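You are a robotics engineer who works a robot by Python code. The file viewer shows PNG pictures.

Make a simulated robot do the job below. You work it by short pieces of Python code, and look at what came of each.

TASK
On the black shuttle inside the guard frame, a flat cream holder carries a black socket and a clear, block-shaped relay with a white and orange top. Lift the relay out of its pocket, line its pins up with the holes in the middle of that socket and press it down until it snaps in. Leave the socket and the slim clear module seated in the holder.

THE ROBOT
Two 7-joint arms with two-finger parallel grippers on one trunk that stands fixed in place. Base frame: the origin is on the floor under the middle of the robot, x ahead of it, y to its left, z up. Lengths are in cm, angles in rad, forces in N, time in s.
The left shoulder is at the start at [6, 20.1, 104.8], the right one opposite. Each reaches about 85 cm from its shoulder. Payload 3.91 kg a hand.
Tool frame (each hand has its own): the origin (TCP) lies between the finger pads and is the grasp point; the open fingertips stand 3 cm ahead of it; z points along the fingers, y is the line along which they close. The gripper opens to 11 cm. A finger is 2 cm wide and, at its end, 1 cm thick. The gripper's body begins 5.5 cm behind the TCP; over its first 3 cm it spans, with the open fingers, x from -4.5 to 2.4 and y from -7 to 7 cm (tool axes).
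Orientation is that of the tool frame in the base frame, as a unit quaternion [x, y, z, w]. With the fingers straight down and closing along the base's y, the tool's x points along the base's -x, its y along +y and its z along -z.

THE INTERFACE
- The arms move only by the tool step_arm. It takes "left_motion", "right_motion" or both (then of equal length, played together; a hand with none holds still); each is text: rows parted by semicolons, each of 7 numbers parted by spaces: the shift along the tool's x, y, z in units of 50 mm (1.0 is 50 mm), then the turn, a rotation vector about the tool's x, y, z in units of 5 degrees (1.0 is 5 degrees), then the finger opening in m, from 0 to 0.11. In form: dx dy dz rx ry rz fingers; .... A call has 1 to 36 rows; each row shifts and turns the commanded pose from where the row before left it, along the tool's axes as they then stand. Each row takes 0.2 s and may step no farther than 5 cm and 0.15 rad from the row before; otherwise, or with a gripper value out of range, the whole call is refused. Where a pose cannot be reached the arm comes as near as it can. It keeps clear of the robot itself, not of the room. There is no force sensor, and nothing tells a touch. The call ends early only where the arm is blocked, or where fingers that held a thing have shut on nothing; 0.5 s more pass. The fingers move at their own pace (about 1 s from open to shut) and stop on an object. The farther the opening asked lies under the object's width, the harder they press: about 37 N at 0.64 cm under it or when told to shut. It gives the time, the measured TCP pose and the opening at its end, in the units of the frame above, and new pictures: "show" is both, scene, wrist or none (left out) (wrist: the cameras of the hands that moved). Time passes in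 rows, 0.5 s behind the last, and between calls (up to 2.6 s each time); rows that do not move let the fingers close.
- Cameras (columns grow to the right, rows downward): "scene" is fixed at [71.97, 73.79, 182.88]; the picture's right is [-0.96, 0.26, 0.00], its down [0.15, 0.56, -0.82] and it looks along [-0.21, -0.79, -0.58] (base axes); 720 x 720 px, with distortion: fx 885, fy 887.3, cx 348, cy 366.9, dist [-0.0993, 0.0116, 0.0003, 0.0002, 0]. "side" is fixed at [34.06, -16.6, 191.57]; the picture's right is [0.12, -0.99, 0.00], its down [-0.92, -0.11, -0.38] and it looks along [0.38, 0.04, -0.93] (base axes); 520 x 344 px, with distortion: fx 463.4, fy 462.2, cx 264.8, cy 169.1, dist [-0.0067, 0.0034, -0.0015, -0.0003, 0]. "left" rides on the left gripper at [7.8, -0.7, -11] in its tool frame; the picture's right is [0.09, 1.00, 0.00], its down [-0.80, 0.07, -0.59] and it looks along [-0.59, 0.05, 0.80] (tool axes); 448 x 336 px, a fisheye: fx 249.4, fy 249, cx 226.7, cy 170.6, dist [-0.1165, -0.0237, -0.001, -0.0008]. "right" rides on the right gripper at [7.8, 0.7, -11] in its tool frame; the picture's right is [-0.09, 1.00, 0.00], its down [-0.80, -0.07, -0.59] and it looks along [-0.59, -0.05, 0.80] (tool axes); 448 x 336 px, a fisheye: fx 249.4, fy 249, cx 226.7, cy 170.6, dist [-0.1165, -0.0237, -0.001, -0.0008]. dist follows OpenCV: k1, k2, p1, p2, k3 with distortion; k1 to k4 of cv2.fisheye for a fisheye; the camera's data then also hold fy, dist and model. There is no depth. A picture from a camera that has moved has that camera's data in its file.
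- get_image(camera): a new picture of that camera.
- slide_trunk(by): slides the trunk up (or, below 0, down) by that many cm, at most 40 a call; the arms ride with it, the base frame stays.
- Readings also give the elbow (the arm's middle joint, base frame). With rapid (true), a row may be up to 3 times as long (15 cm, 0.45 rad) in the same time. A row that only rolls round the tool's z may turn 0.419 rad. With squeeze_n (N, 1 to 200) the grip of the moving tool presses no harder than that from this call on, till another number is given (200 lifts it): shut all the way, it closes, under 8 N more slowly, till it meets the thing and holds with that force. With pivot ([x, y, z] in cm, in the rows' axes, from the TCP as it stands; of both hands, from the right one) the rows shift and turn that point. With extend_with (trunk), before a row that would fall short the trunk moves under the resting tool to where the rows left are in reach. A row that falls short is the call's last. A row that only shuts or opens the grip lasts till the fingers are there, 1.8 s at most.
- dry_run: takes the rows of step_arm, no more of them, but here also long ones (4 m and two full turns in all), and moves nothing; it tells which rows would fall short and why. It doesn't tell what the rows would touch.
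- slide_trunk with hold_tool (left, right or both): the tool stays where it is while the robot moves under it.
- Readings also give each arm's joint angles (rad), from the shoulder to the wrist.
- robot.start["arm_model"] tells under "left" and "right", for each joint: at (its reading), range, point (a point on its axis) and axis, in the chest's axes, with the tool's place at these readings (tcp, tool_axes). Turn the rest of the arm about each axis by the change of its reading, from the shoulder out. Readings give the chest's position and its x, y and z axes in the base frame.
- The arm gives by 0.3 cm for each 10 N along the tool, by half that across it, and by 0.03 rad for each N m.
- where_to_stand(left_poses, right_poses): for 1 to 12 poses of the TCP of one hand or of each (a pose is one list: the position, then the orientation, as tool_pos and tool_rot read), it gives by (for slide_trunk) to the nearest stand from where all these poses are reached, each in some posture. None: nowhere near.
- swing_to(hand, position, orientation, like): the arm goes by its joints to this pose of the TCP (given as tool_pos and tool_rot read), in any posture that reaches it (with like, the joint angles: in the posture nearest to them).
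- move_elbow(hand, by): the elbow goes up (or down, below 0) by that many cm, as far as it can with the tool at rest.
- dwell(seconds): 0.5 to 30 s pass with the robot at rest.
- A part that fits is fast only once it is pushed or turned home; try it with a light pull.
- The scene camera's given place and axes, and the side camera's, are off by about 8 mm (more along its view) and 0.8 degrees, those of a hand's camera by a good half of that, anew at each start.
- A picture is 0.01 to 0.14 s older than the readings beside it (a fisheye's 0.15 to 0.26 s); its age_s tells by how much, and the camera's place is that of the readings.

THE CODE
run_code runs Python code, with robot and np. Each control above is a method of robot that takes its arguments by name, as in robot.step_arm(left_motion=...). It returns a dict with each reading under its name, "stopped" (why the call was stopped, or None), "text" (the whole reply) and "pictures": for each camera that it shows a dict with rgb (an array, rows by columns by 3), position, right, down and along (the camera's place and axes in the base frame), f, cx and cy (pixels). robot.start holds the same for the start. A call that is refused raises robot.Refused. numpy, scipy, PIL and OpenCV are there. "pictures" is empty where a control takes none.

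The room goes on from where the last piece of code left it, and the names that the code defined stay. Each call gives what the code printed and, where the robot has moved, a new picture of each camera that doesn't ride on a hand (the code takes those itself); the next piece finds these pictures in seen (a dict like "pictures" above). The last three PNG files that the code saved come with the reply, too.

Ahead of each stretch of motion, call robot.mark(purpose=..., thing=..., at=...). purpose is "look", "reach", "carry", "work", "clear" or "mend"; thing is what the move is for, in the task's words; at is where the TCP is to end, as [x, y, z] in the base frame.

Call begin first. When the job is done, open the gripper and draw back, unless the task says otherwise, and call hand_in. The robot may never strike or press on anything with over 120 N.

Request:
begin()

```text
The code runs in /workdir/runs/start0.
t: 0.0
left_tool_pos: [30.73, 3.41, 129.79]
left_tool_rot: [-0.001, 1.0, 0.0, 0.001]
left_width: 10.99
left_joint angles: [-1.063, 0.269, -0.22, 1.161, -0.187, 1.974, 0.791]
left_elbow: [10.43, 23.89, 138.01]
right_tool_pos: [37.35, -24.21, 122.65]
right_tool_rot: [0.0, 1.0, 0.001, -0.001]
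right_width: 10.98
right_joint angles: [0.054, 0.052, 0.365, 1.403, -0.36, 1.787, 0.251]
right_elbow: [7.66, -31.68, 136.48]
trunk travel left (down, up): [-49.2, 9.8]
chest position: [0.07, -0.05, 104.72]
chest axes: [[1.0, 0.0002, -0.0011], [-0.0002, 1.0, 0.0005], [0.0011, -0.0005, 1.0]]
at 0 s; pictures: scene, side
```

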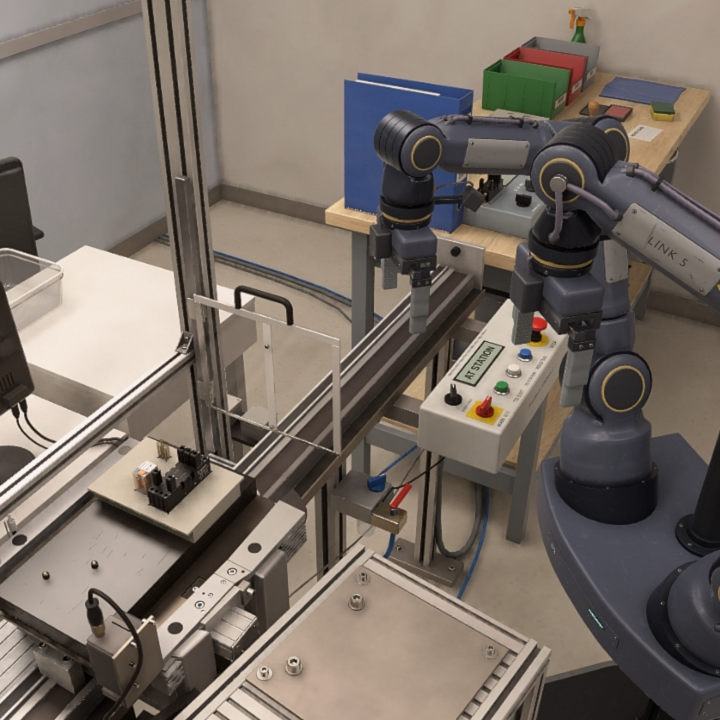

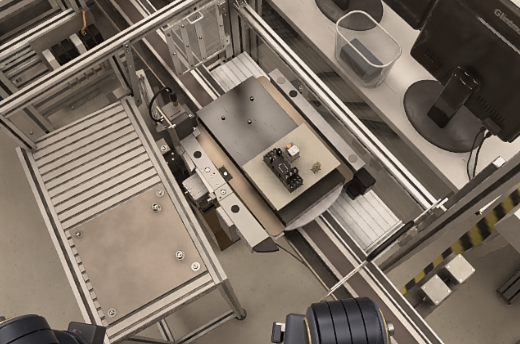

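```python
from PIL import Image
import cv2
print(robot.start.keys())
P={}
for c in ['scene','side','left','right']:
    r=robot.get_image(camera=c)
    P[c]=r['pictures'][c]
    print(c,{k:v for k,v in P[c].items() if k!='rgb'})
def crop(p,box,s,name):
    im=Image.fromarray(p['rgb'] if isinstance(p,dict) else p).crop(box)
    im=im.resize((int(im.width*s),int(im.height*s)),Image.BICUBIC); im.save(name)
crop(P['scene'],(80,410,260,560),6,'a.png')
crop(P['side'],(235,115,345,215),9,'b.png')
Image.fromarray(np.hstack([P['left']['rgb'],P['right']['rgb']])).resize((1792,672),Image.BICUBIC).save('c.png')
print(robot.start['arm_model'])
```

```text
dict_keys(['stopped', 'text', 't', 'left_tool_pos', 'left_tool_rot', 'left_width', 'left_joint angles', 'left_elbow', 'right_tool_pos', 'right_tool_rot', 'right_width', 'right_joint angles', 'right_elbow', 'trunk travel left (down, up)', 'chest position', 'chest axes', 'pictures', 'arm_model'])
scene {'position': array([ 71.97,  73.79, 182.88]), 'right': array([-0.9649,  0.2625,  0.    ]), 'down': array([ 0.152 ,  0.5589, -0.8152]), 'along': array([-0.214 , -0.7866, -0.5792]), 'f': 885.0, 'cx': 348.0, 'cy': 366.9, 'fy': 887.3, 'dist': array([-0.0993,  0.0116,  0.0003,  0.0002,  0.    ]), 'model': 'radial', 'age_s': 0.03}
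side {'position': array([ 34.06, -16.6 , 191.57]), 'right': array([ 0.1169, -0.9931,  0.    ]), 'down': array([-0.9195, -0.1082, -0.3778]), 'along': array([ 0.3752,  0.0442, -0.9259]), 'f': 463.4, 'cx': 264.8, 'cy': 169.1, 'fy': 462.2, 'dist': array([-0.0067,  0.0034, -0.0015, -0.0003,  0.    ]), 'model': 'radial', 'age_s': 0.046}
left {'position': array([ 22.98,   2.69, 140.72]), 'right': array([-8.710e-02,  9.962e-01, -9.000e-04]), 'down': array([0.8015, 0.0706, 0.5938]), 'along': array([ 0.5916,  0.051 , -0.8046]), 'f': 249.4, 'cx': 226.7, 'cy': 170.6, 'fy': 249.0, 'dist': array([-0.1165, -0.0237, -0.001 , -0.0008]), 'model': 'fisheye', 'age_s': 0.23}
right {'position': array([ 29.57, -23.76, 133.63]), 'right': array([ 8.730e-02,  9.962e-01, -4.000e-04]), 'down': array([ 0.8013, -0.07  ,  0.5941]), 'along': array([ 0.5919, -0.0521, -0.8043]), 'f': 249.4, 'cx': 226.7, 'cy': 170.6, 'fy': 249.0, 'dist': array([-0.1165, -0.0237, -0.001 , -0.0008]), 'model': 'fisheye', 'age_s': 0.167}
{'left': {'at': [-1.06221, 0.26965, -0.22061, 1.16064, -0.1871, 1.97432, 0.79063], 'range': [[-2.25147, 2.25147], [-1.46608, 2.05949], [-2.56563, 2.56563], [0.03491, 2.6529], [-2.86234, 2.86234], [-2.00713, 2.00713], [-3.00197, 3.00197]], 'point': [[5.9, 14.67, -15.1], [5.88, 20.19, 0.02], [7.19, 21.33, 10.01], [10.23, 23.99, 33.32], [16.69, 17.47, 37.26], [30.4, 3.63, 45.64], [30.42, 3.61, 38.64]], 'axis': [[-0.001, 0.3434, 0.9392], [0.8736, 0.4573, -0.1662], [-0.1286, -0.1125, -0.9853], [0.7497, 0.6393, -0.1708], [-0.6466, 0.6528, -0.3947], [0.7105, 0.7037, 0.0001], [-0.0016, 0.0015, 1.0]], 'slides': [False, False, False, False, False, False, False], 'tcp': [30.44, 3.59, 25.14], 'tool_axes': [[-1.0, -0.0005, -0.0016], [-0.0005, 1.0, -0.0015], [0.0016, -0.0015, -1.0]]}, 'right': {'at': [0.05341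, 0.05219, 0.3653, 1.40324, -0.35954, 1.78739, 0.25168], 'range': [[-2.25147, 2.25147], [-1.46608, 2.05949], [-2.56563, 2.56563], [0.03491, 2.6529], [-2.86234, 2.86234], [-2.00713, 2.00713], [-3.00197, 3.00197]], 'point': [[5.9, -14.58, -15.08], [5.88, -20.09, 0.04], [6.4, -23.58, 9.54], [7.61, -31.74, 31.72], [17.05, -29.31, 33.88], [37.11, -24.14, 38.46], [37.12, -24.15, 31.46]], 'axis': [[0.001, 0.3424, -0.9396], [0.053, 0.9382, 0.342], [0.0511, -0.3446, 0.9374], [-0.3068, 0.8878, 0.3431], [0.9456, 0.2434, 0.2158], [-0.2492, 0.9685, -0.0004], [0.0011, -0.0002, -1.0]], 'slides': [False, False, False, False, False, False, False], 'tcp': [37.14, -24.15, 17.96], 'tool_axes': [[-1.0, -0.0002, -0.0011], [-0.0002, 1.0, -0.0002], [0.0011, -0.0002, -1.0]]}}
at 0 s; pictures: a.png, b.png, c.png
```

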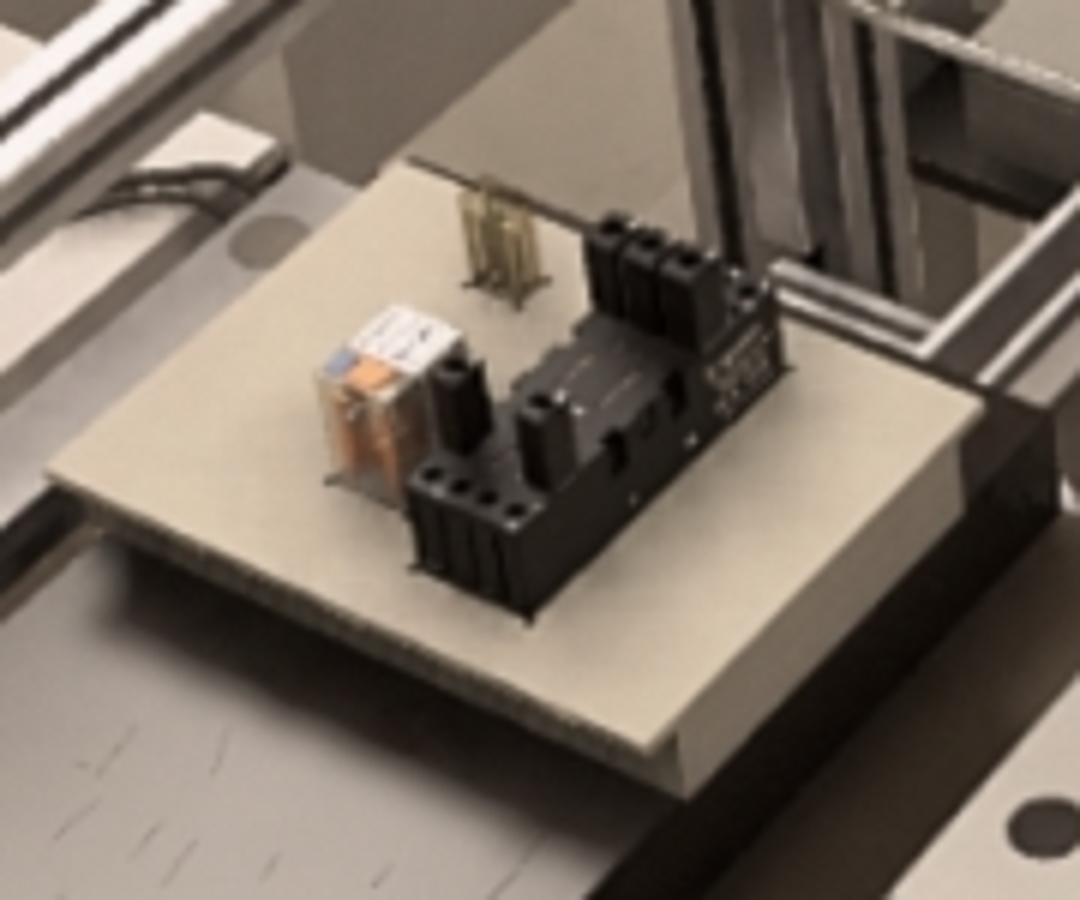

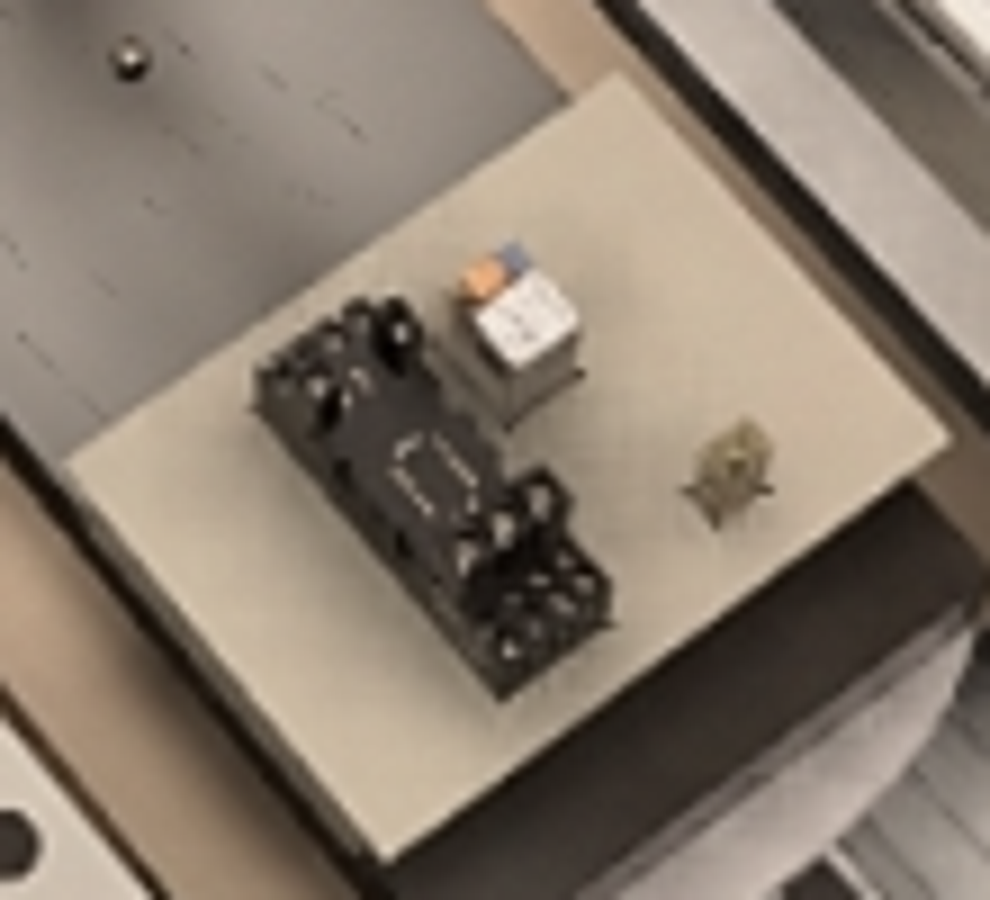

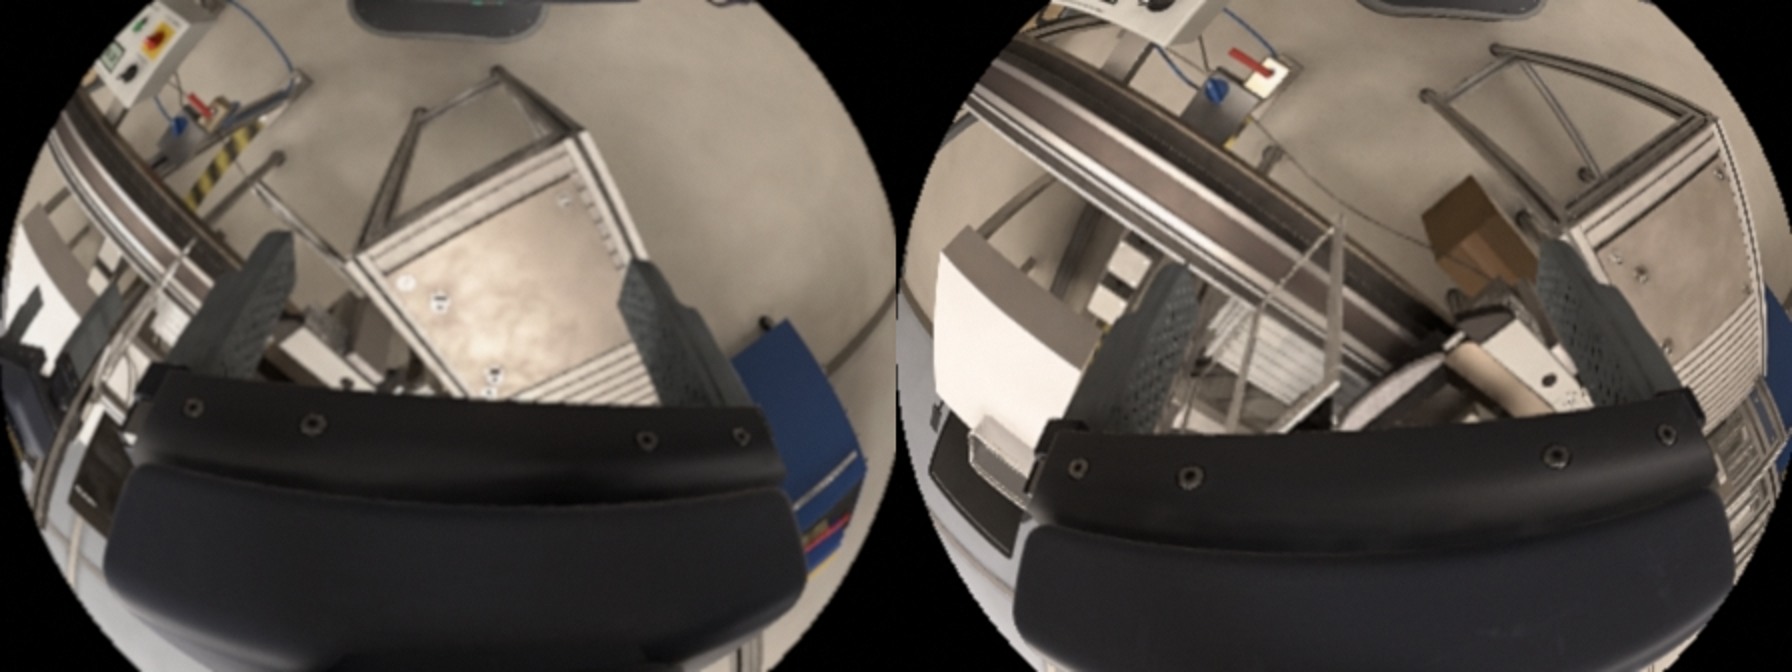

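```python
from scipy.spatial.transform import Rotation as Rot
from scipy.optimize import least_squares
np.set_printoptions(precision=3,suppress=True)
def Kof(p): return np.array([[p['f'],0,p['cx']],[0,p['fy'],p['cy']],[0,0,1.]])
def Rof(p):
    M=np.array([p['right'],p['down'],p['along']],float); u,s,v=np.linalg.svd(M); return u@v
def ray(p,uv):
    a=np.array(uv,float).reshape(1,1,2)
    if p['model']=='fisheye': n=cv2.fisheye.undistortPoints(a,Kof(p),np.array(p['dist'],float)).ravel()
    else: n=cv2.undistortPoints(a,Kof(p),np.array(p['dist'],float)).ravel()
    d=Rof(p).T@np.array([n[0],n[1],1]); return np.array(p['position'],float),d/np.linalg.norm(d)
def proj(p,X):
    X=np.atleast_2d(np.array(X,float)); c=(X-p['position'])@Rof(p).T
    if p['model']=='fisheye': u=cv2.fisheye.projectPoints(c.reshape(-1,1,3),np.zeros(3),np.zeros(3),Kof(p),np.array(p['dist'],float))[0]
    else: u=cv2.projectPoints(c.reshape(-1,1,3),np.zeros(3),np.zeros(3),Kof(p),np.array(p['dist'],float))[0]
    return u.reshape(-1,2)
def tri(obs):
    A=np.zeros((3,3));b=np.zeros(3);rs=[ray(p,uv) for p,uv in obs]
    for o,d in rs:
        M=np.eye(3)-np.outer(d,d);A+=M;b+=M@o
    X=np.linalg.solve(A,b)
    return X,[round(float(np.linalg.norm(np.cross(X-o,d))),2) for o,d in rs]
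def onz(p,uv,z):
    o,d=ray(p,uv); return o+d*(z-o[2])/d[2]
A=lambda x,y:(80+x/6-.5,410+y/6-.5)
B=lambda x,y:(235+x/9-.5,115+y/9-.5)
pts={'h1':(A(47,473),B(617,70)),'h2':(A(650,750),B(68,462)),'h3':(A(983,402),B(388,862)),'h4':(A(405,157),B(953,438)),'orange':(A(368,374),B(484,277)),'blue':(A(340,362),B(513,258)),'white':(A(408,338),B(525,317)),'sockmid':(A(595,385),B(437,475)),'ball':((95,564),B(130,57))}
for k,(a,b) in pts.items(): print(k,*tri([(P['scene'],a),(P['side'],b)]))
crop(P['scene'],(0,0,720,720),2,'a.png')
crop(P['side'],(0,0,520,344),3,'b.png')
```

```text
h1 [ 83.022 -19.383 100.913] [0.13, 0.13]
h2 [ 70.94   -7.409 101.006] [0.0, 0.0]
h3 [ 62.139 -15.99  101.202] [0.16, 0.16]
h4 [ 74.118 -28.105 101.187] [0.2, 0.2]
orange [ 75.452 -16.717 104.467] [0.2, 0.2]
blue [ 76.031 -17.334 104.417] [0.2, 0.2]
white [ 74.524 -17.742 104.443] [0.17, 0.17]
sockmid [ 70.683 -16.121 103.601] [0.13, 0.13]
ball [82.912 -7.265 98.958] [0.04, 0.04]
at 0 s; pictures: a.png, b.png
```

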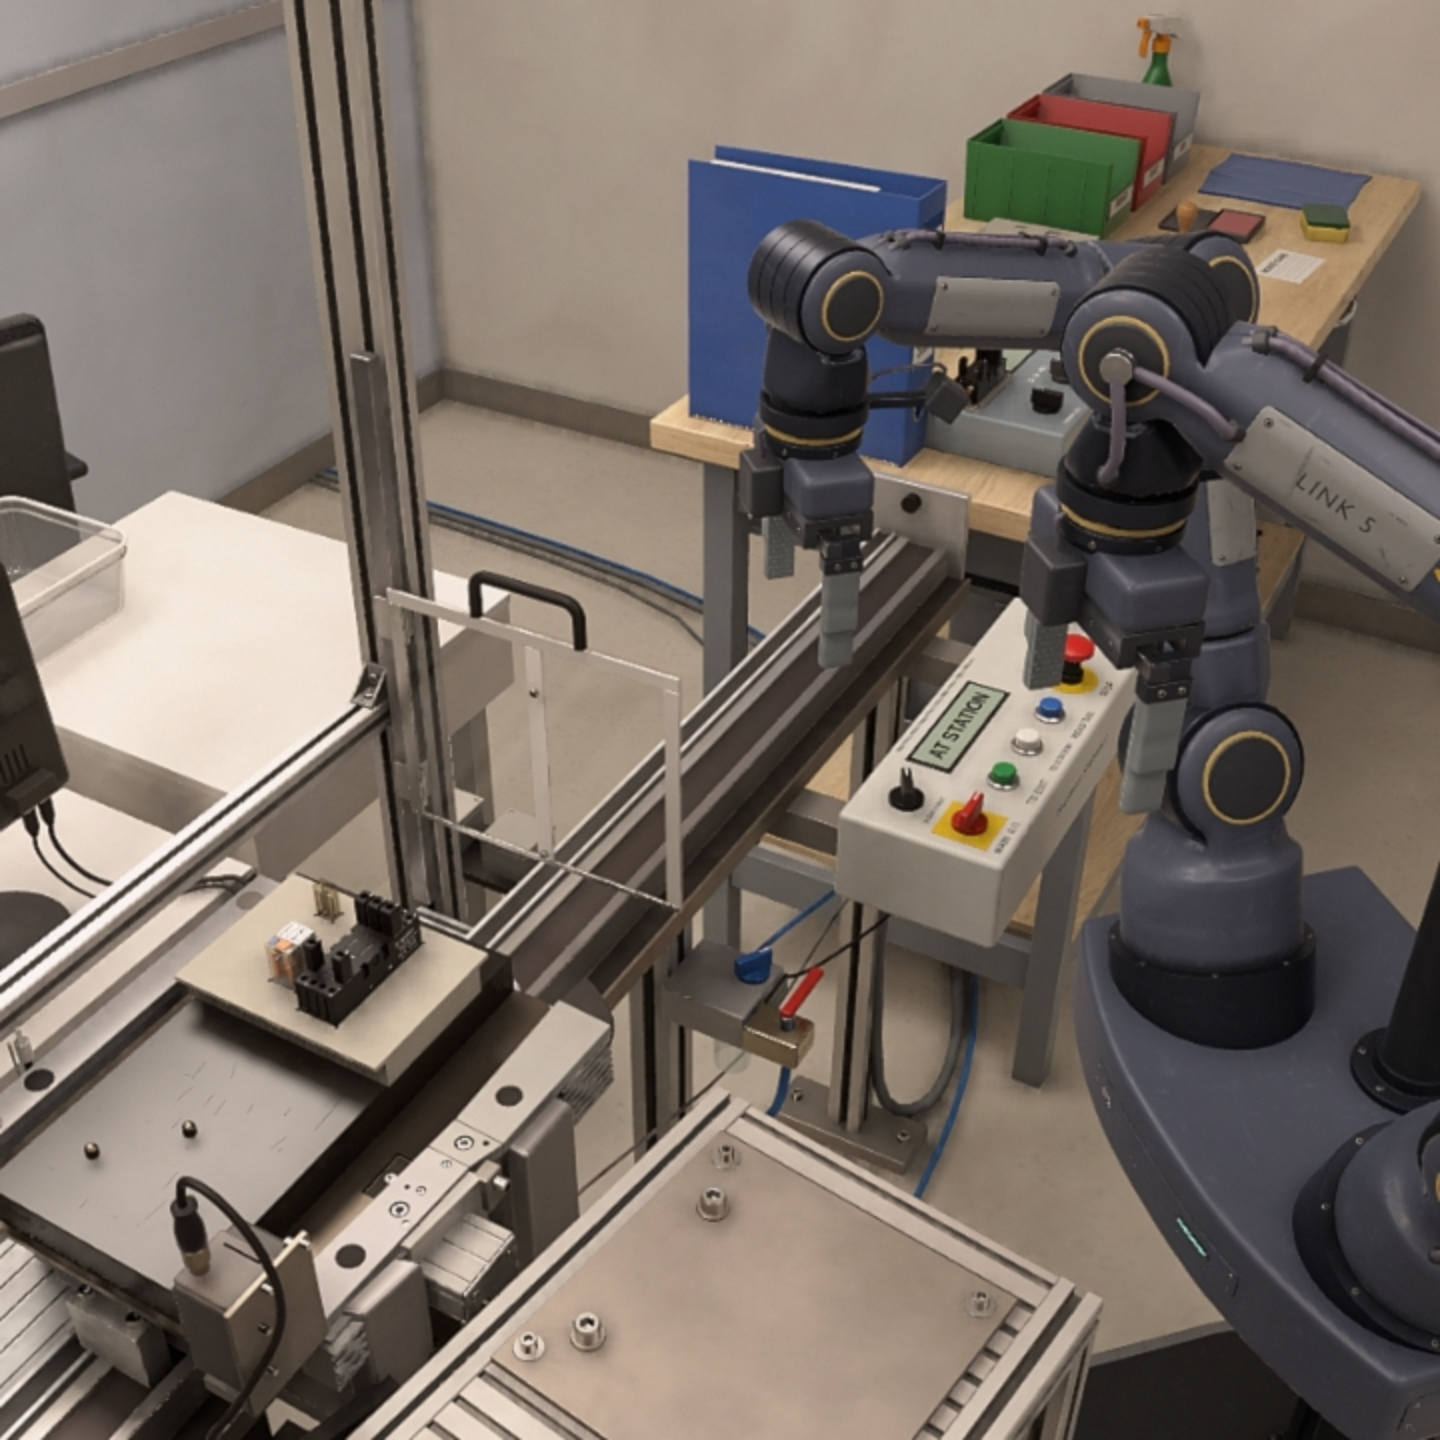

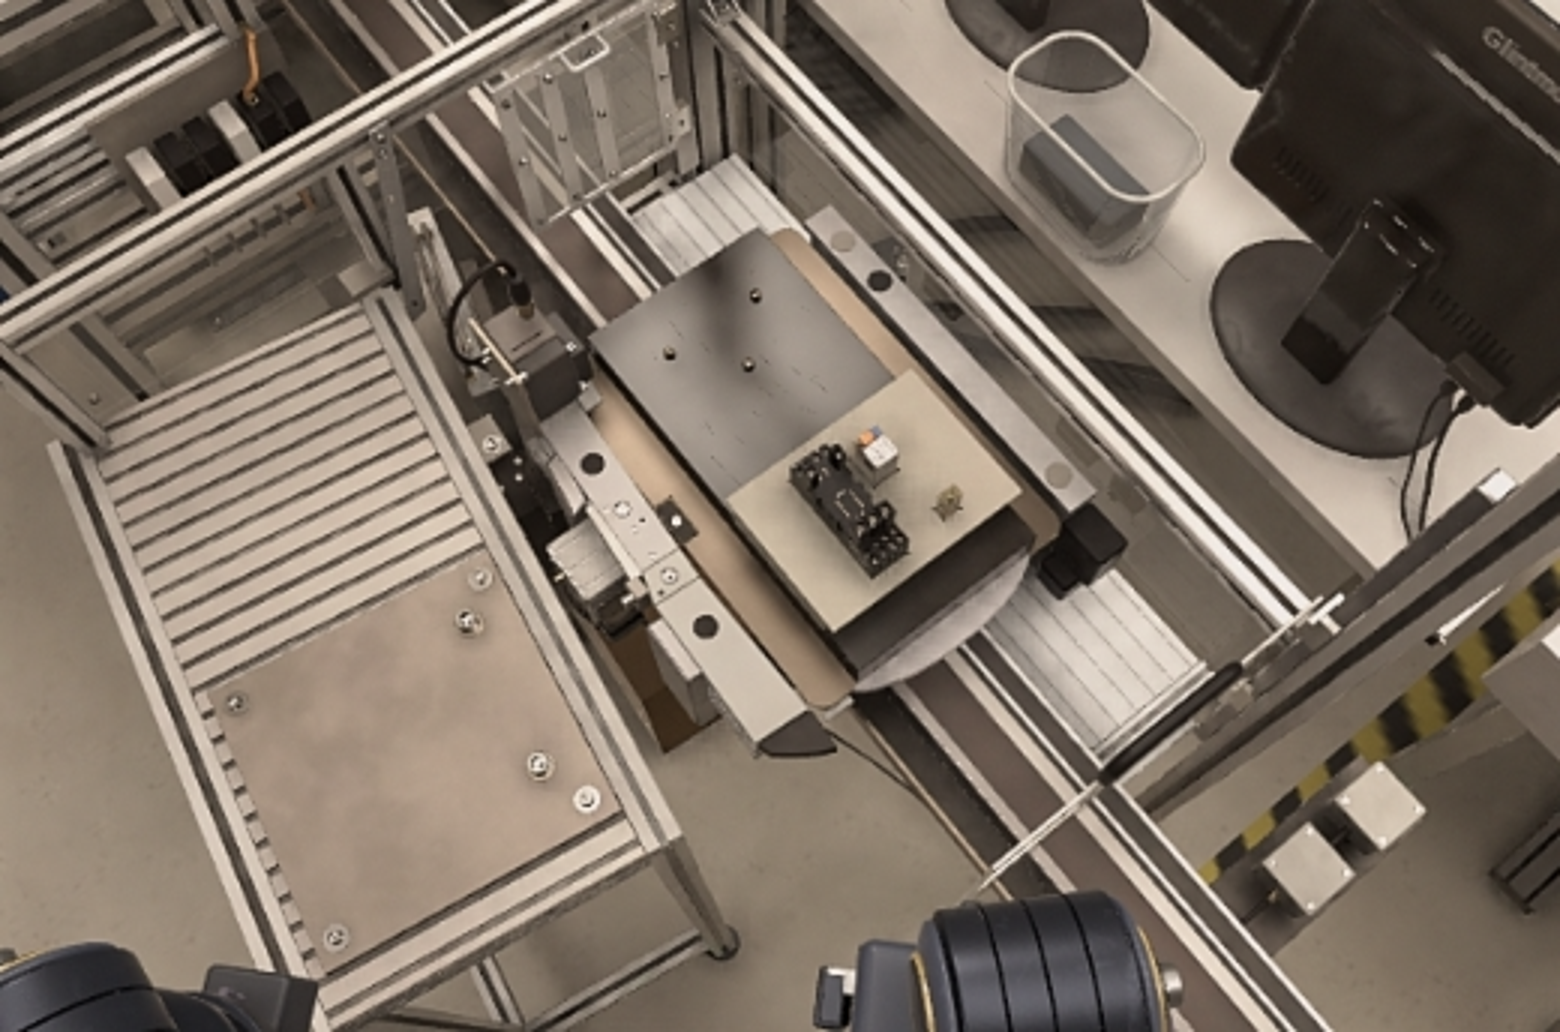

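```python
A2=lambda x,y:(x/2-.5,y/2-.5)
B3=lambda x,y:(x/3-.5,y/3-.5)
pts={'gate_topnear':(A2(678,680),B3(988,873)),'gate_topfar':(A2(388,590),B3(1340,597)),'handle_near':(A2(578,603),B3(1108,775)),'handle_far':(A2(478,575),B3(1238,668)),'rail':(A2(385,705),B3(1318,630)),'tablecorner':(A2(725,1090),B3(678,835)),'slide_top':(A2(364,355),B3(1497,485))}
for k,(a,b) in pts.items(): print(k,*tri([(P['scene'],a),(P['side'],b)]))
for z in (105,110,115): print(z,onz(P['side'],B3(900,200),z),onz(P['side'],B3(1290,600),z),onz(P['scene'],A2(20,995),z),onz(P['scene'],A2(360,715),z))
# orientations
def Rdown(yaw,tilt=0):
    # yaw: direction (deg) in the base of the tool's -x
    return Rot.from_euler('z',yaw,degrees=True)*Rot.from_euler('y',-tilt,degrees=True)*Rot.from_quat([0,1,0,0])
for yaw in (45,-45,135,-135):
  for h in ('left','right'):
    poses=[[75,-17.4,106]+list(Rdown(yaw).as_quat()),[70.7,-16.1,108]+list(Rdown(yaw).as_quat()),[75,-17.4,114]+list(Rdown(yaw).as_quat())]
    try: print(yaw,h,robot.where_to_stand(**{h+'_poses':poses})['text'])
    except Exception as e: print(e)
```

```text
gate_topnear [ 45.757 -25.959 114.185] [0.45, 0.45]
gate_topfar [ 64.081 -45.724 113.098] [0.1, 0.1]
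handle_near [ 51.306 -31.62  117.916] [0.7, 0.7]
handle_far [ 57.772 -38.474 117.454] [0.28, 0.28]
rail [ 65.627 -48.395 101.099] [0.36, 0.36]
tablecorner [48.256 -6.628 93.789] [0.13, 0.13]
slide_top [ 63.633 -46.352 131.993] [0.41, 0.41]
105 [ 94.593 -17.227 105.   ] [ 66.479 -45.408 105.   ] [ 92.435 -15.722 105.   ] [ 67.695 -41.382 105.   ]
110 [ 91.097 -17.191 110.   ] [ 64.607 -43.744 110.   ] [ 91.122  -9.975 110.   ] [ 67.97  -33.988 110.   ]
115 [ 87.6   -17.154 115.   ] [ 62.734 -42.081 115.   ] [ 89.808  -4.228 115.   ] [ 68.244 -26.594 115.   ]
45 left by: None
45 right by: None
-45 left by: None
-45 right by: None
135 left by: None
135 right by: None
-135 left by: None
-135 right by: None
at 0 s; pictures: scene, side
```

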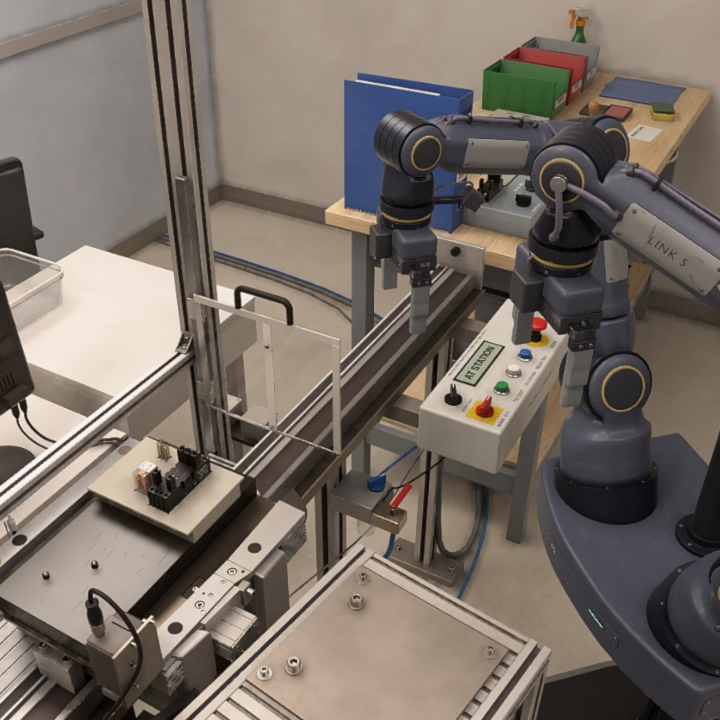

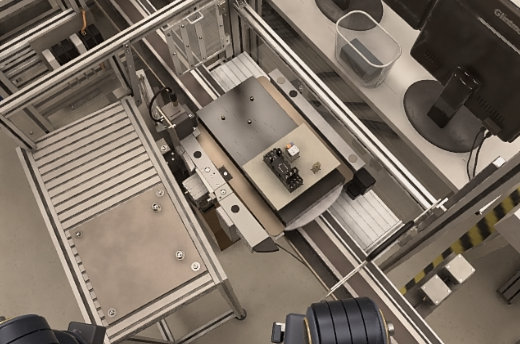

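```python
U=np.array([np.cos(np.radians(-45.3)),np.sin(np.radians(-45.3)),0]);V=np.array([-U[1],U[0],0]);Z=np.array([0,0,1.])
rel=np.array([74.9,-17.5,104.45]);sock=np.array([70.7,-16.1,103.6])
for t in (18,22,25,28,30,33,36,40):
    R=Rdown(-45.3,t);z=R.apply([0,0,1])
    g=rel-0.6*Z-2.4*z
    poses=[list(g)+list(R.as_quat()),list(g+5*Z)+list(R.as_quat()),list(sock+3*Z-2.4*z)+list(R.as_quat())]
    print(t,z,g,robot.where_to_stand(right_poses=[[float(x) for x in p] for p in poses])['text'])
pts={'towerA':(A(455,368),B(398,322)),'towerB':(A(540,405),B(320,385)),'towerC':(A(610,228),B(541,492)),'towerD':(A(688,260),B(466,553)),'module':(A(497,195),B(738,450)),'sockc1':(A(530,620),B(252,408)),'sockc2':(A(790,370),B(503,702)),'sockmid':(A(595,385),B(437,475)),'white':(A(408,338),B(525,317))}
for k,(a,b) in pts.items():
    X,e=tri([(P['scene'],a),(P['side'],b)]); print(k,X,e,'uv',(X-rel)@U,(X-rel)@V)
crop(P['scene'],(360,200,500,350),7,'a.png')
crop(P['scene'],(490,270,620,420),7,'b.png')
crop(P['scene'],(125,430,225,520),11,'c.png')
```

```text
18 [ 0.217 -0.22  -0.951] [ 74.378 -16.973 106.133] by: None
22 [ 0.263 -0.266 -0.927] [ 74.268 -16.861 106.075] by: None
25 [ 0.297 -0.3   -0.906] [ 74.187 -16.779 106.025] by: None
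28 [ 0.33  -0.334 -0.883] [ 74.107 -16.699 105.969] by: None
30 [ 0.352 -0.355 -0.866] [ 74.056 -16.647 105.928] by: None
33 [ 0.383 -0.387 -0.839] [ 73.981 -16.571 105.863] by: None
36 [ 0.413 -0.418 -0.809] [ 73.908 -16.497 105.792] by: None
40 [ 0.452 -0.457 -0.766] [ 73.815 -16.403 105.689] by: None
towerA [ 73.516 -14.904 105.77 ] [0.23, 0.23] uv -2.8187601997118676 0.8418149127467158
towerB [ 71.826 -13.334 105.681] [0.26, 0.26] uv -5.123416616365732 0.7456431253056995
towerC [ 69.706 -18.507 105.911] [0.25, 0.25] uv -2.9374480496730286 -4.400135218454585
towerD [ 68.12  -17.012 105.86 ] [0.29, 0.29] uv -5.116197256477123 -4.476205302217347
module [ 72.091 -22.91  103.804] [0.2, 0.2] uv 1.8696061340242958 -5.8020049509164355
sockc1 [ 72.87  -11.6   101.241] [0.14, 0.14] uv -5.6213918601278525 2.7074222306539637
sockc2 [ 66.246 -18.194 101.206] [0.14, 0.14] uv -5.5942476450311345 -6.639506904138918
sockmid [ 70.683 -16.121 103.601] [0.13, 0.13] uv -3.9463276463667545 -2.027144363244813
white [ 74.524 -17.742 104.443] [0.17, 0.17] uv -0.0928112638090699 -0.43714580176645057
at 0 s; pictures: scene, side, a.png, b.png, c.png
```

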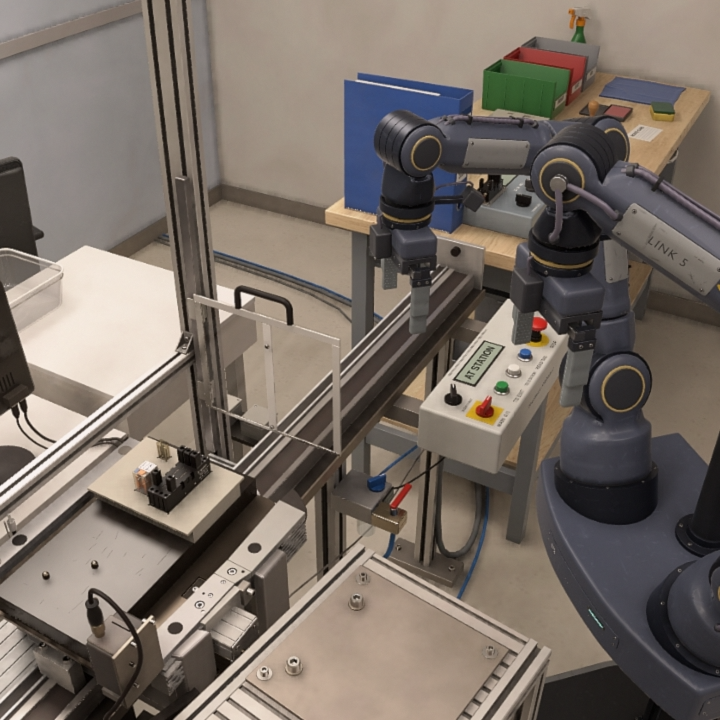

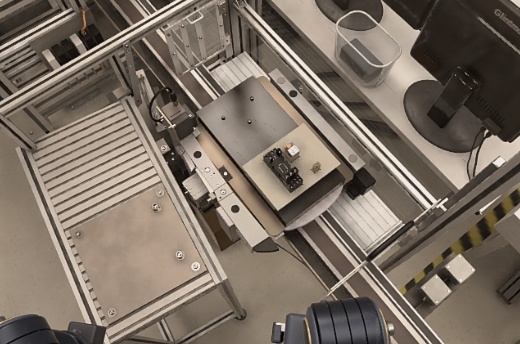

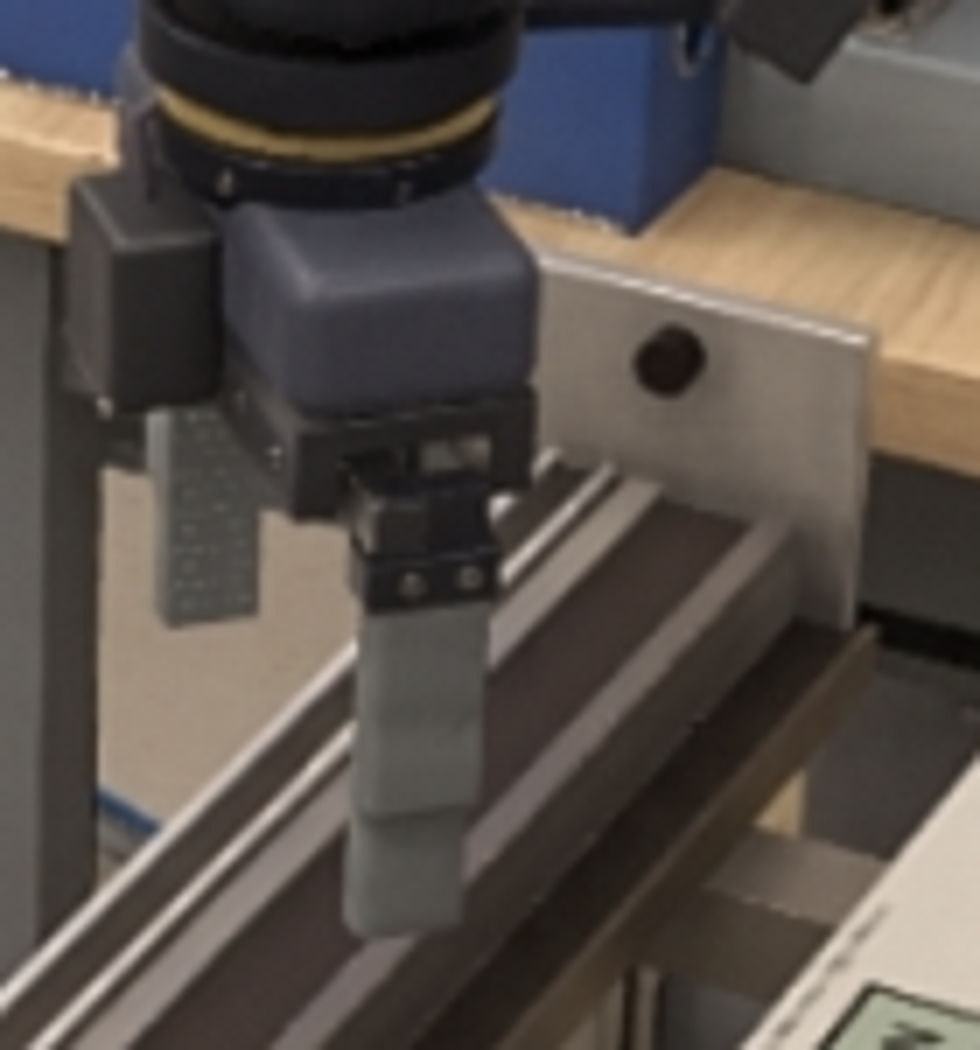

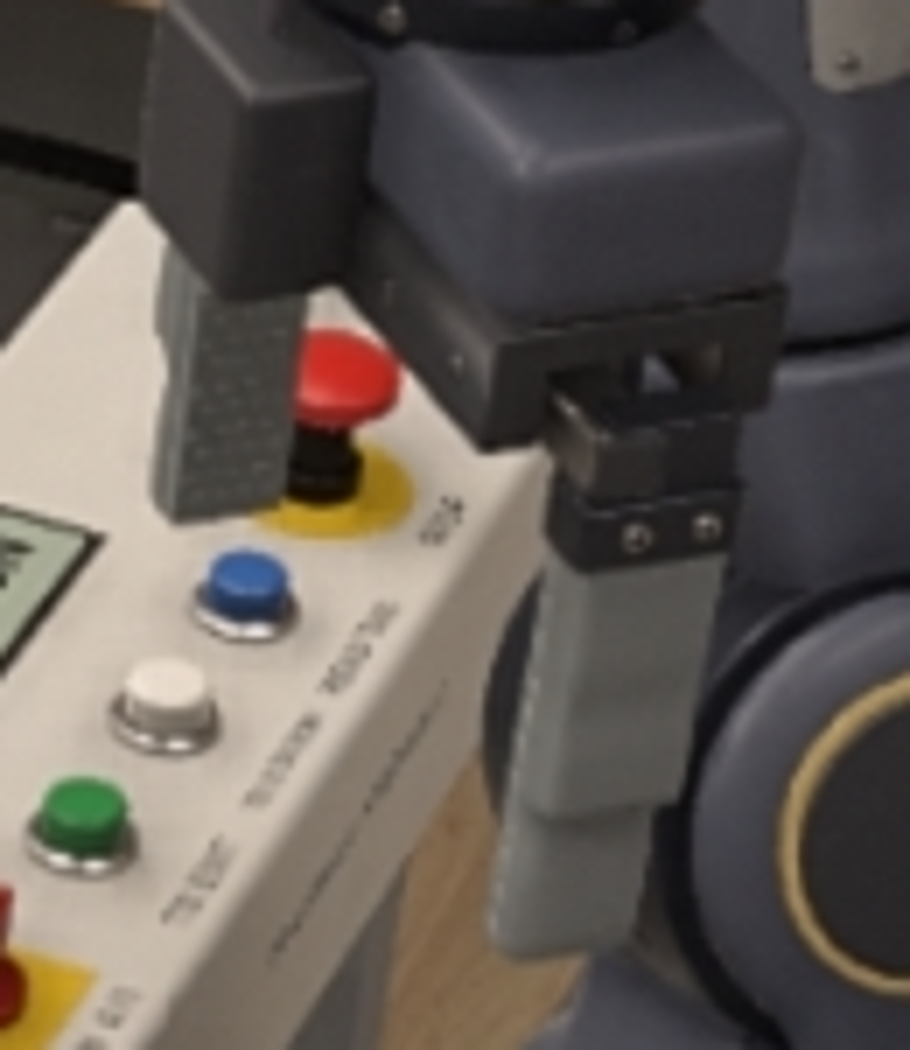

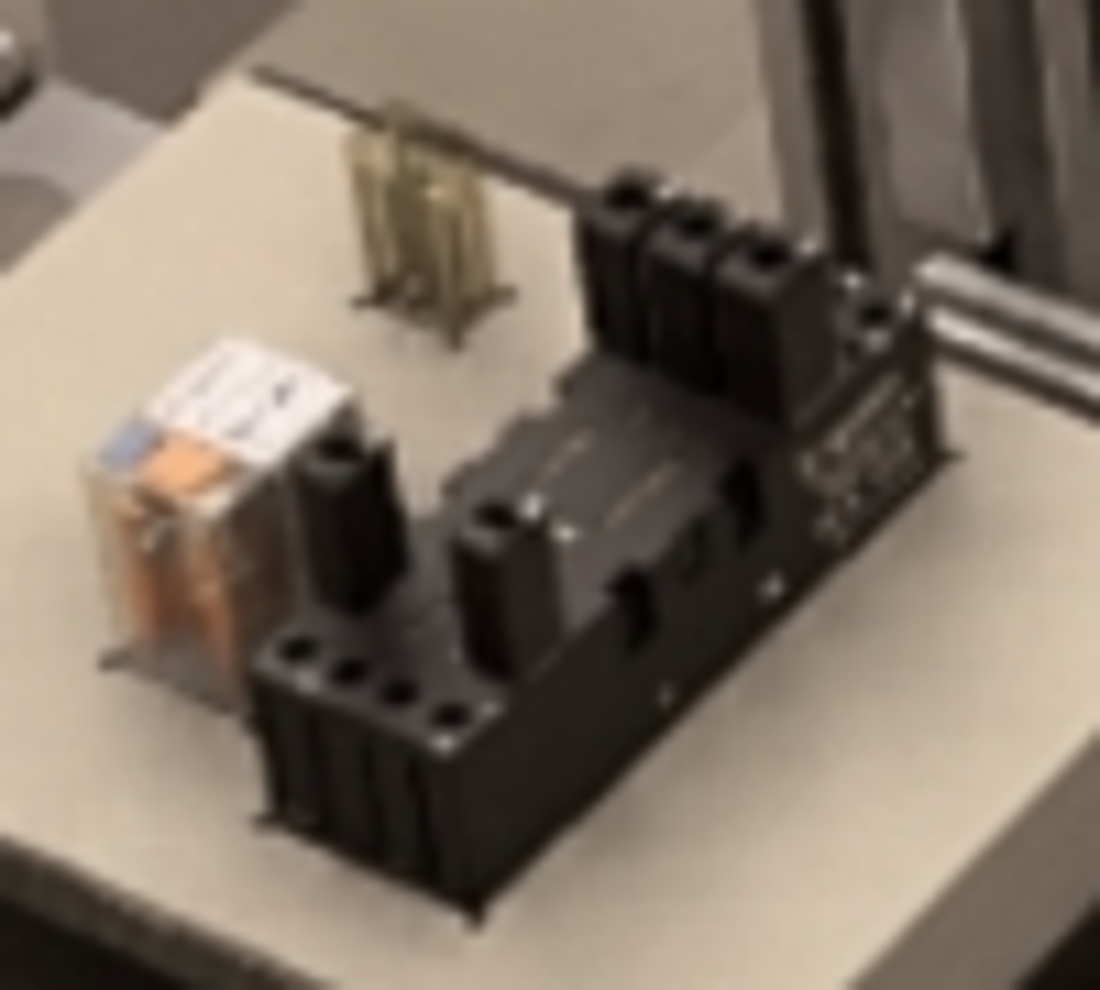

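```python
AM=robot.start['arm_model']
def fk(q,h='right',chest=np.array([0.07,-0.05,104.72])):
    m=AM[h];R=np.eye(3);t=np.zeros(3);pts=[]
    for i in range(7):
        p=np.array(m['point'][i]);a=np.array(m['axis'][i]);pts.append(R@p+t+chest)
        Ri=Rot.from_rotvec(a/np.linalg.norm(a)*(q[i]-m['at'][i])).as_matrix()
        t=t+R@(p-Ri@p);R=R@Ri
    return R@np.array(m['tcp'])+t+chest,R@np.array(m['tool_axes']).T,np.array(pts)
def ik(p,R,q0,h='right',dz=0):
    m=AM[h];lo,hi=np.array(m['range']).T;ch=np.array([0.07,-0.05,104.72+dz])
    def f(q):
        a,b,_=fk(q,h,ch);return np.r_[a-p,30*Rot.from_matrix(b@R.as_matrix().T).as_rotvec(),0.03*(q-q0)]
    s=least_squares(f,np.clip(q0,lo+1e-3,hi-1e-3),bounds=(lo,hi));return s.x,np.linalg.norm(s.fun[:6]),fk(s.x,h,ch)[2]
q0=np.array(AM['right']['at'])
for q4 in (0.035,0.1,0.2,0.3,0.5,0.7):
    q=q0.copy();q[3]=q4;pp=fk(q)[2];print(q4,np.linalg.norm(pp[5]-pp[1]))
def wts(p,R,h='right'):
    return robot.where_to_stand(**{h+'_poses':[[float(x) for x in list(p)+list(R.as_quat())]]})['by']
for yaw in (-45.3,44.7):
  for t in (15,20,25,30,35,40,45,50,60):
    R=Rdown(yaw,t);z=R.apply([0,0,1])
    g=rel-0.6*Z-2.4*z
    q,e,pp=ik(g,R,q0,dz=9)
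    print(yaw,t,q,round(e,2),round(np.linalg.norm(pp[5]-pp[1]),1),wts(g,R),wts(g+5*Z,R),wts(sock+3*Z-2.4*z,R))
for x in (50,55,60,62,64,66,68,70): print(x,wts([x,-17,106],Rdown(-45)),wts([x,-17,106],Rdown(45)))
```

```text
0.035 64.98859532012472
0.1 64.91758668997635
0.2 64.67472594795268
0.3 64.2704758215481
0.5 62.982272198541615
0.7 61.06591503211443
-45.3 15 [-0.16   1.417  0.107  0.035 -0.661  1.556  0.886] 1.06 65.0 None None None
-45.3 20 [-0.181  1.43   0.049  0.035 -0.674  1.52   0.911] 0.02 65.0 None None None
-45.3 25 [-0.201  1.277 -0.001  0.387 -0.719  1.327  1.061] 0.0 63.8 None None None
-45.3 30 [-0.229  1.222 -0.04   0.542 -0.785  1.221  1.163] 0.0 62.6 None None None
-45.3 35 [-0.258  1.189 -0.076  0.657 -0.865  1.142  1.265] 0.0 61.5 None None 0.0
-45.3 40 [-0.286  1.171 -0.106  0.747 -0.958  1.081  1.373] 0.0 60.5 None None 0.0
-45.3 45 [-0.311  1.164 -0.128  0.822 -1.065  1.041  1.488] 0.0 59.6 0.0 None 0.0
-45.3 50 [-0.328  1.164 -0.135  0.883 -1.189  1.022  1.608] 0.0 58.8 0.0 0.0 0.0
-45.3 60 [-0.332  1.184 -0.1    0.971 -1.474  1.056  1.841] 0.0 57.5 0.0 0.0 0.0
44.7 15 [-0.037  1.373  0.303  0.035 -0.47   1.543 -0.778] 0.75 65.0 None None None
44.7 20 [ 0.023  1.275  0.36   0.249 -0.457  1.395 -0.753] 0.0 64.5 None None None
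44.7 25 [ 0.101  1.177  0.431  0.479 -0.459  1.225 -0.728] 0.0 63.1 None None None
44.7 30 [ 0.17   1.122  0.491  0.626 -0.448  1.093 -0.731] 0.0 61.9 None None 0.0
44.7 35 [ 0.239  1.089  0.552  0.739 -0.435  0.976 -0.75 ] 0.0 60.6 None None 0.0
44.7 40 [ 0.309  1.072  0.618  0.831 -0.422  0.87  -0.78 ] 0.0 59.5 0.0 None 0.0
44.7 45 [ 0.381  1.071  0.694  0.907 -0.414  0.776 -0.818] 0.0 58.4 0.0 0.0 0.0
44.7 50 [ 0.455  1.086  0.78   0.971 -0.416  0.692 -0.863] 0.0 57.5 0.0 0.0 0.0
44.7 60 [ 0.6    1.166  0.979  1.064 -0.45   0.562 -0.962] 0.0 56.0 0.0 0.0 0.0
50 0.0 0.0
55 0.0 0.0
60 0.0 0.0
62 0.0 0.0
64 None None
66 None None
68 None None
70 None None
at 0 s; pictures: scene, side
```

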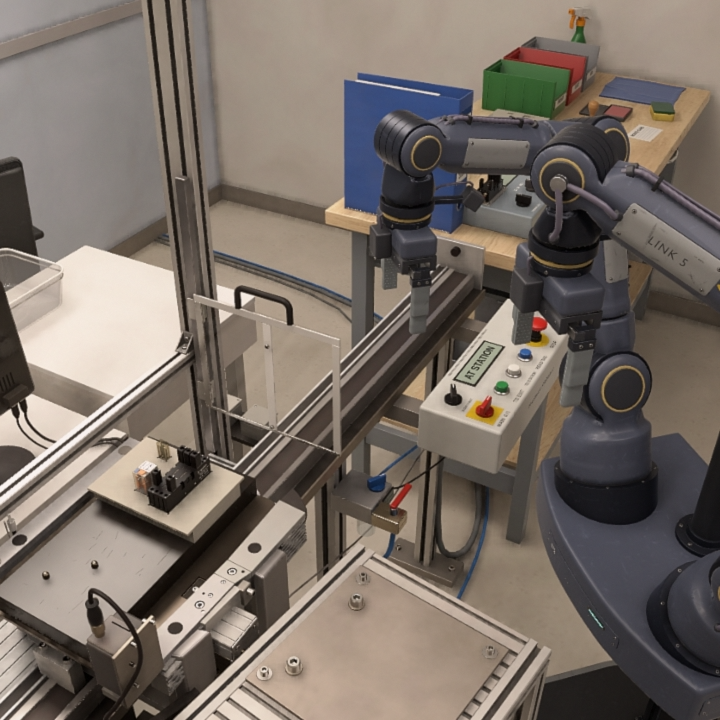

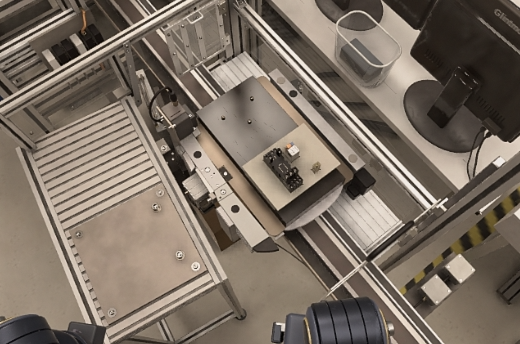

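```python
def rows_from(path,p0,R0):
    rows=[];p=np.array(p0,float);R=R0
    for pn,Rn,w in path:
        d=R.inv().apply(np.array(pn)-p)/5; r=np.degrees((R.inv()*Rn).as_rotvec())/5
        rows.append(' '.join('%.5f'%x for x in list(d)+list(r)+[w/100])); p=np.array(pn,float);R=Rn
    return '; '.join(rows)
p0=np.array(robot.start['right_tool_pos']);R0=Rot.from_quat(robot.start['right_tool_rot'])
for t in (20,25,28,30,33,35,40):
    R=Rdown(-45.3,t);z=R.apply([0,0,1])
    g=rel-0.6*Z-2.4*z
    r=robot.dry_run(right_motion=rows_from([([58,-8,122],R,5),(sock+7*Z-2.4*z,R,5),(g+6*Z,R,5),(g,R,5)],p0,R0))
    print(t,r['text'],'\n')
```

```text
20 right hand would fall short: row 2, 3, 4 (row 2: joint 4 at its end (1 is at the shoulder); short by 1.8 cm and 0.0 rad; no clear posture reaches the last pose from here; it does with the tool turned by [0.349, -0.349, 0.175] rad about the base axes; with extend_with the robot looks for a place from which the rows are in reach) 

25 right hand would fall short: row 3, 4 (row 3: joint 4 at its end (1 is at the shoulder); short by 3.8 cm and 0.0 rad; the last pose is in reach with the trunk moved by 5.0 cm; with extend_with the robot looks for a place from which the rows are in reach) 

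28 right hand would fall short: row 3, 4 (row 3: joint 4 at its end (1 is at the shoulder); short by 2.7 cm and 0.0 rad; another posture of the arm reaches the last pose; with extend_with the robot looks for a place from which the rows are in reach) 

30 right hand would fall short: row 3, 4 (row 3: joint 4 at its end (1 is at the shoulder); short by 2.0 cm and 0.0 rad; another posture of the arm reaches the last pose; with extend_with the robot looks for a place from which the rows are in reach) 

33 right hand would fall short: row 3 (row 3: joint 4 at its end (1 is at the shoulder); short by 0.9 cm and 0.0 rad; another posture of the arm reaches the last pose; with extend_with the robot looks for a place from which the rows are in reach) 

35 every row is in reach 

40 every row is in reach
at 0 s; pictures: scene, side
```

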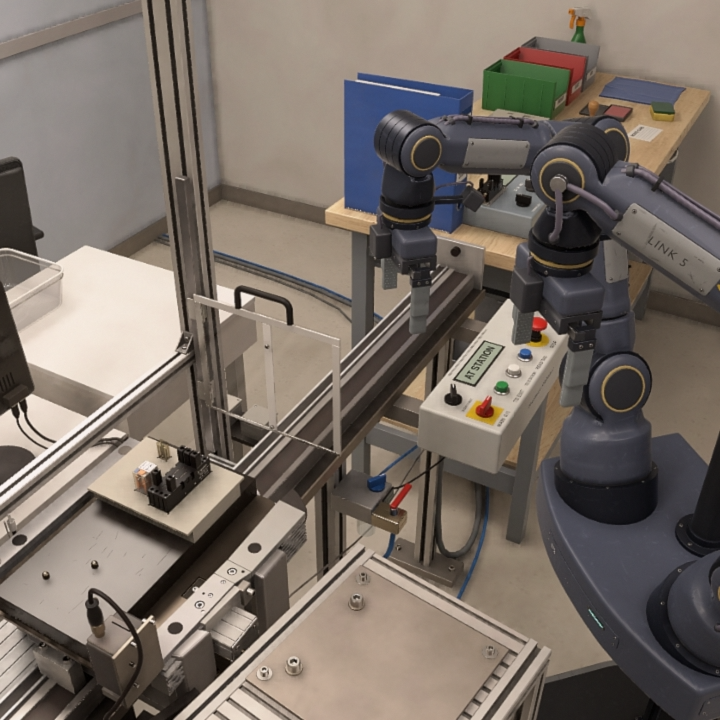

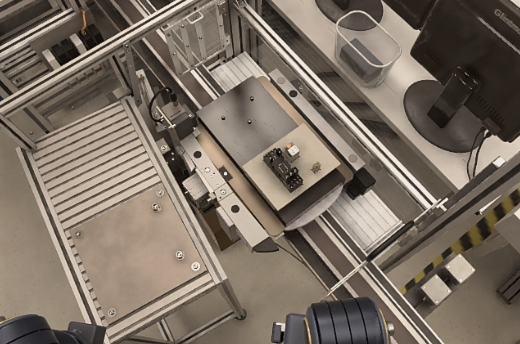

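```python
from scipy.spatial.transform import Slerp
from scipy.interpolate import CubicSpline
LOG=[]
def state(r): return np.array(r['right_tool_pos']),Rot.from_quat(r['right_tool_rot'])
def snap(name):
    r=robot.get_image(camera='right');p=r['pictures']['right'];P[name]=p
    p['tp'],p['tR']=state(last);p['w']=last['right_width'];return p
def mkpath(p1,R1,w1,n,via=None,ease=True):
    p,R,w=CMD
    s=np.arange(1,n+1)/n
    if ease: s=s*s*(3-2*s)
    pts=np.array([p]+(via or [])+[p1],float)
    if via:
        d=np.r_[0,np.cumsum(np.linalg.norm(np.diff(pts,axis=0),axis=1))];pos=CubicSpline(d/d[-1],pts,bc_type='natural')(s)
    else: pos=p+np.outer(s,pts[-1]-p)
    Rs=Slerp([0,1],Rot.concatenate([R,R1]))(np.clip(s,0,1))
    return [(pos[i],Rs[i],w+(w1-w)*s[i]) for i in range(n)]
def go(p1,R1=None,w1=None,n=8,via=None,ease=True,**kw):
    global CMD,last
    R1=CMD[1] if R1 is None else R1;w1=CMD[2] if w1 is None else w1
    rows=rows_from(mkpath(p1,R1,w1,n,via,ease),CMD[0],CMD[1])
    d=robot.dry_run(right_motion=rows)['text']
    if 'every row is in reach' not in d: raise Exception(d)
    last=robot.step_arm(right_motion=rows,**kw);CMD=(np.array(p1,float),R1,w1)
    report();return last
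def report():
    p,R=state(last);LOG.append(last)
    print('t',last['t'],'pos',p,'err uvz',np.array([U,V,Z])@(p-CMD[0]),'rot err uvz deg',np.array([U,V,Z])@np.degrees((R*CMD[1].inv()).as_rotvec()),'w',last['right_width'],'stop',last['stopped'],'\n  elbow',last['right_elbow'],'q',last['right_joint angles'],'chest',last['chest position'])
RG=Rdown(-45.3,30);zt=RG.apply([0,0,1]);G=rel-0.6*Z-2.4*zt
T1=G-12*U+11*Z
robot.mark(purpose='reach',thing='relay',at=[float(x) for x in G])
last=robot.slide_trunk(by=9)
print(last['text'])
CMD=(*state(last),11.0)
go(T1,Rdown(-45.3,19),6.0,n=14,via=[np.array([52,-14.5,126.])])
snap('v1');crop(P['v1'],(0,0,448,336),3,'a.png')
```

```text
t: 1.6
left_tool_pos: [30.76, 3.6, 138.71]
left_tool_rot: [-0.001, 1.0, 0.0, 0.0]
left_width: 10.99
left_joint angles: [-1.059, 0.269, -0.22, 1.162, -0.187, 1.974, 0.791]
left_elbow: [10.64, 23.83, 146.89]
right_tool_pos: [37.4, -24.4, 131.44]
right_tool_rot: [0.0, 1.0, 0.002, -0.001]
right_width: 10.98
right_joint angles: [0.082, 0.052, 0.393, 1.405, -0.36, 1.787, 0.251]
right_elbow: [7.72, -31.94, 145.31]
trunk travel left (down, up): [-58.2, 0.8]
chest position: [0.18, -0.03, 113.7]
chest axes: [[1.0, 0.0, -0.0012], [0.0, 1.0, 0.0005], [0.0012, -0.0005, 1.0]]
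t 5.0 pos [ 65.67  -7.99 116.88] err uvz [-0.052  0.129 -0.048] rot err uvz deg [-0.323 -0.08   0.283] w 6.0 stop None 
  elbow [32.87, -17.16, 134.03] q [-0.351, 1.009, 0.188, 0.649, -0.791, 1.545, 1.241] chest [0.18, 0.04, 113.79]
at 5 s; pictures: scene, side, a.png
```

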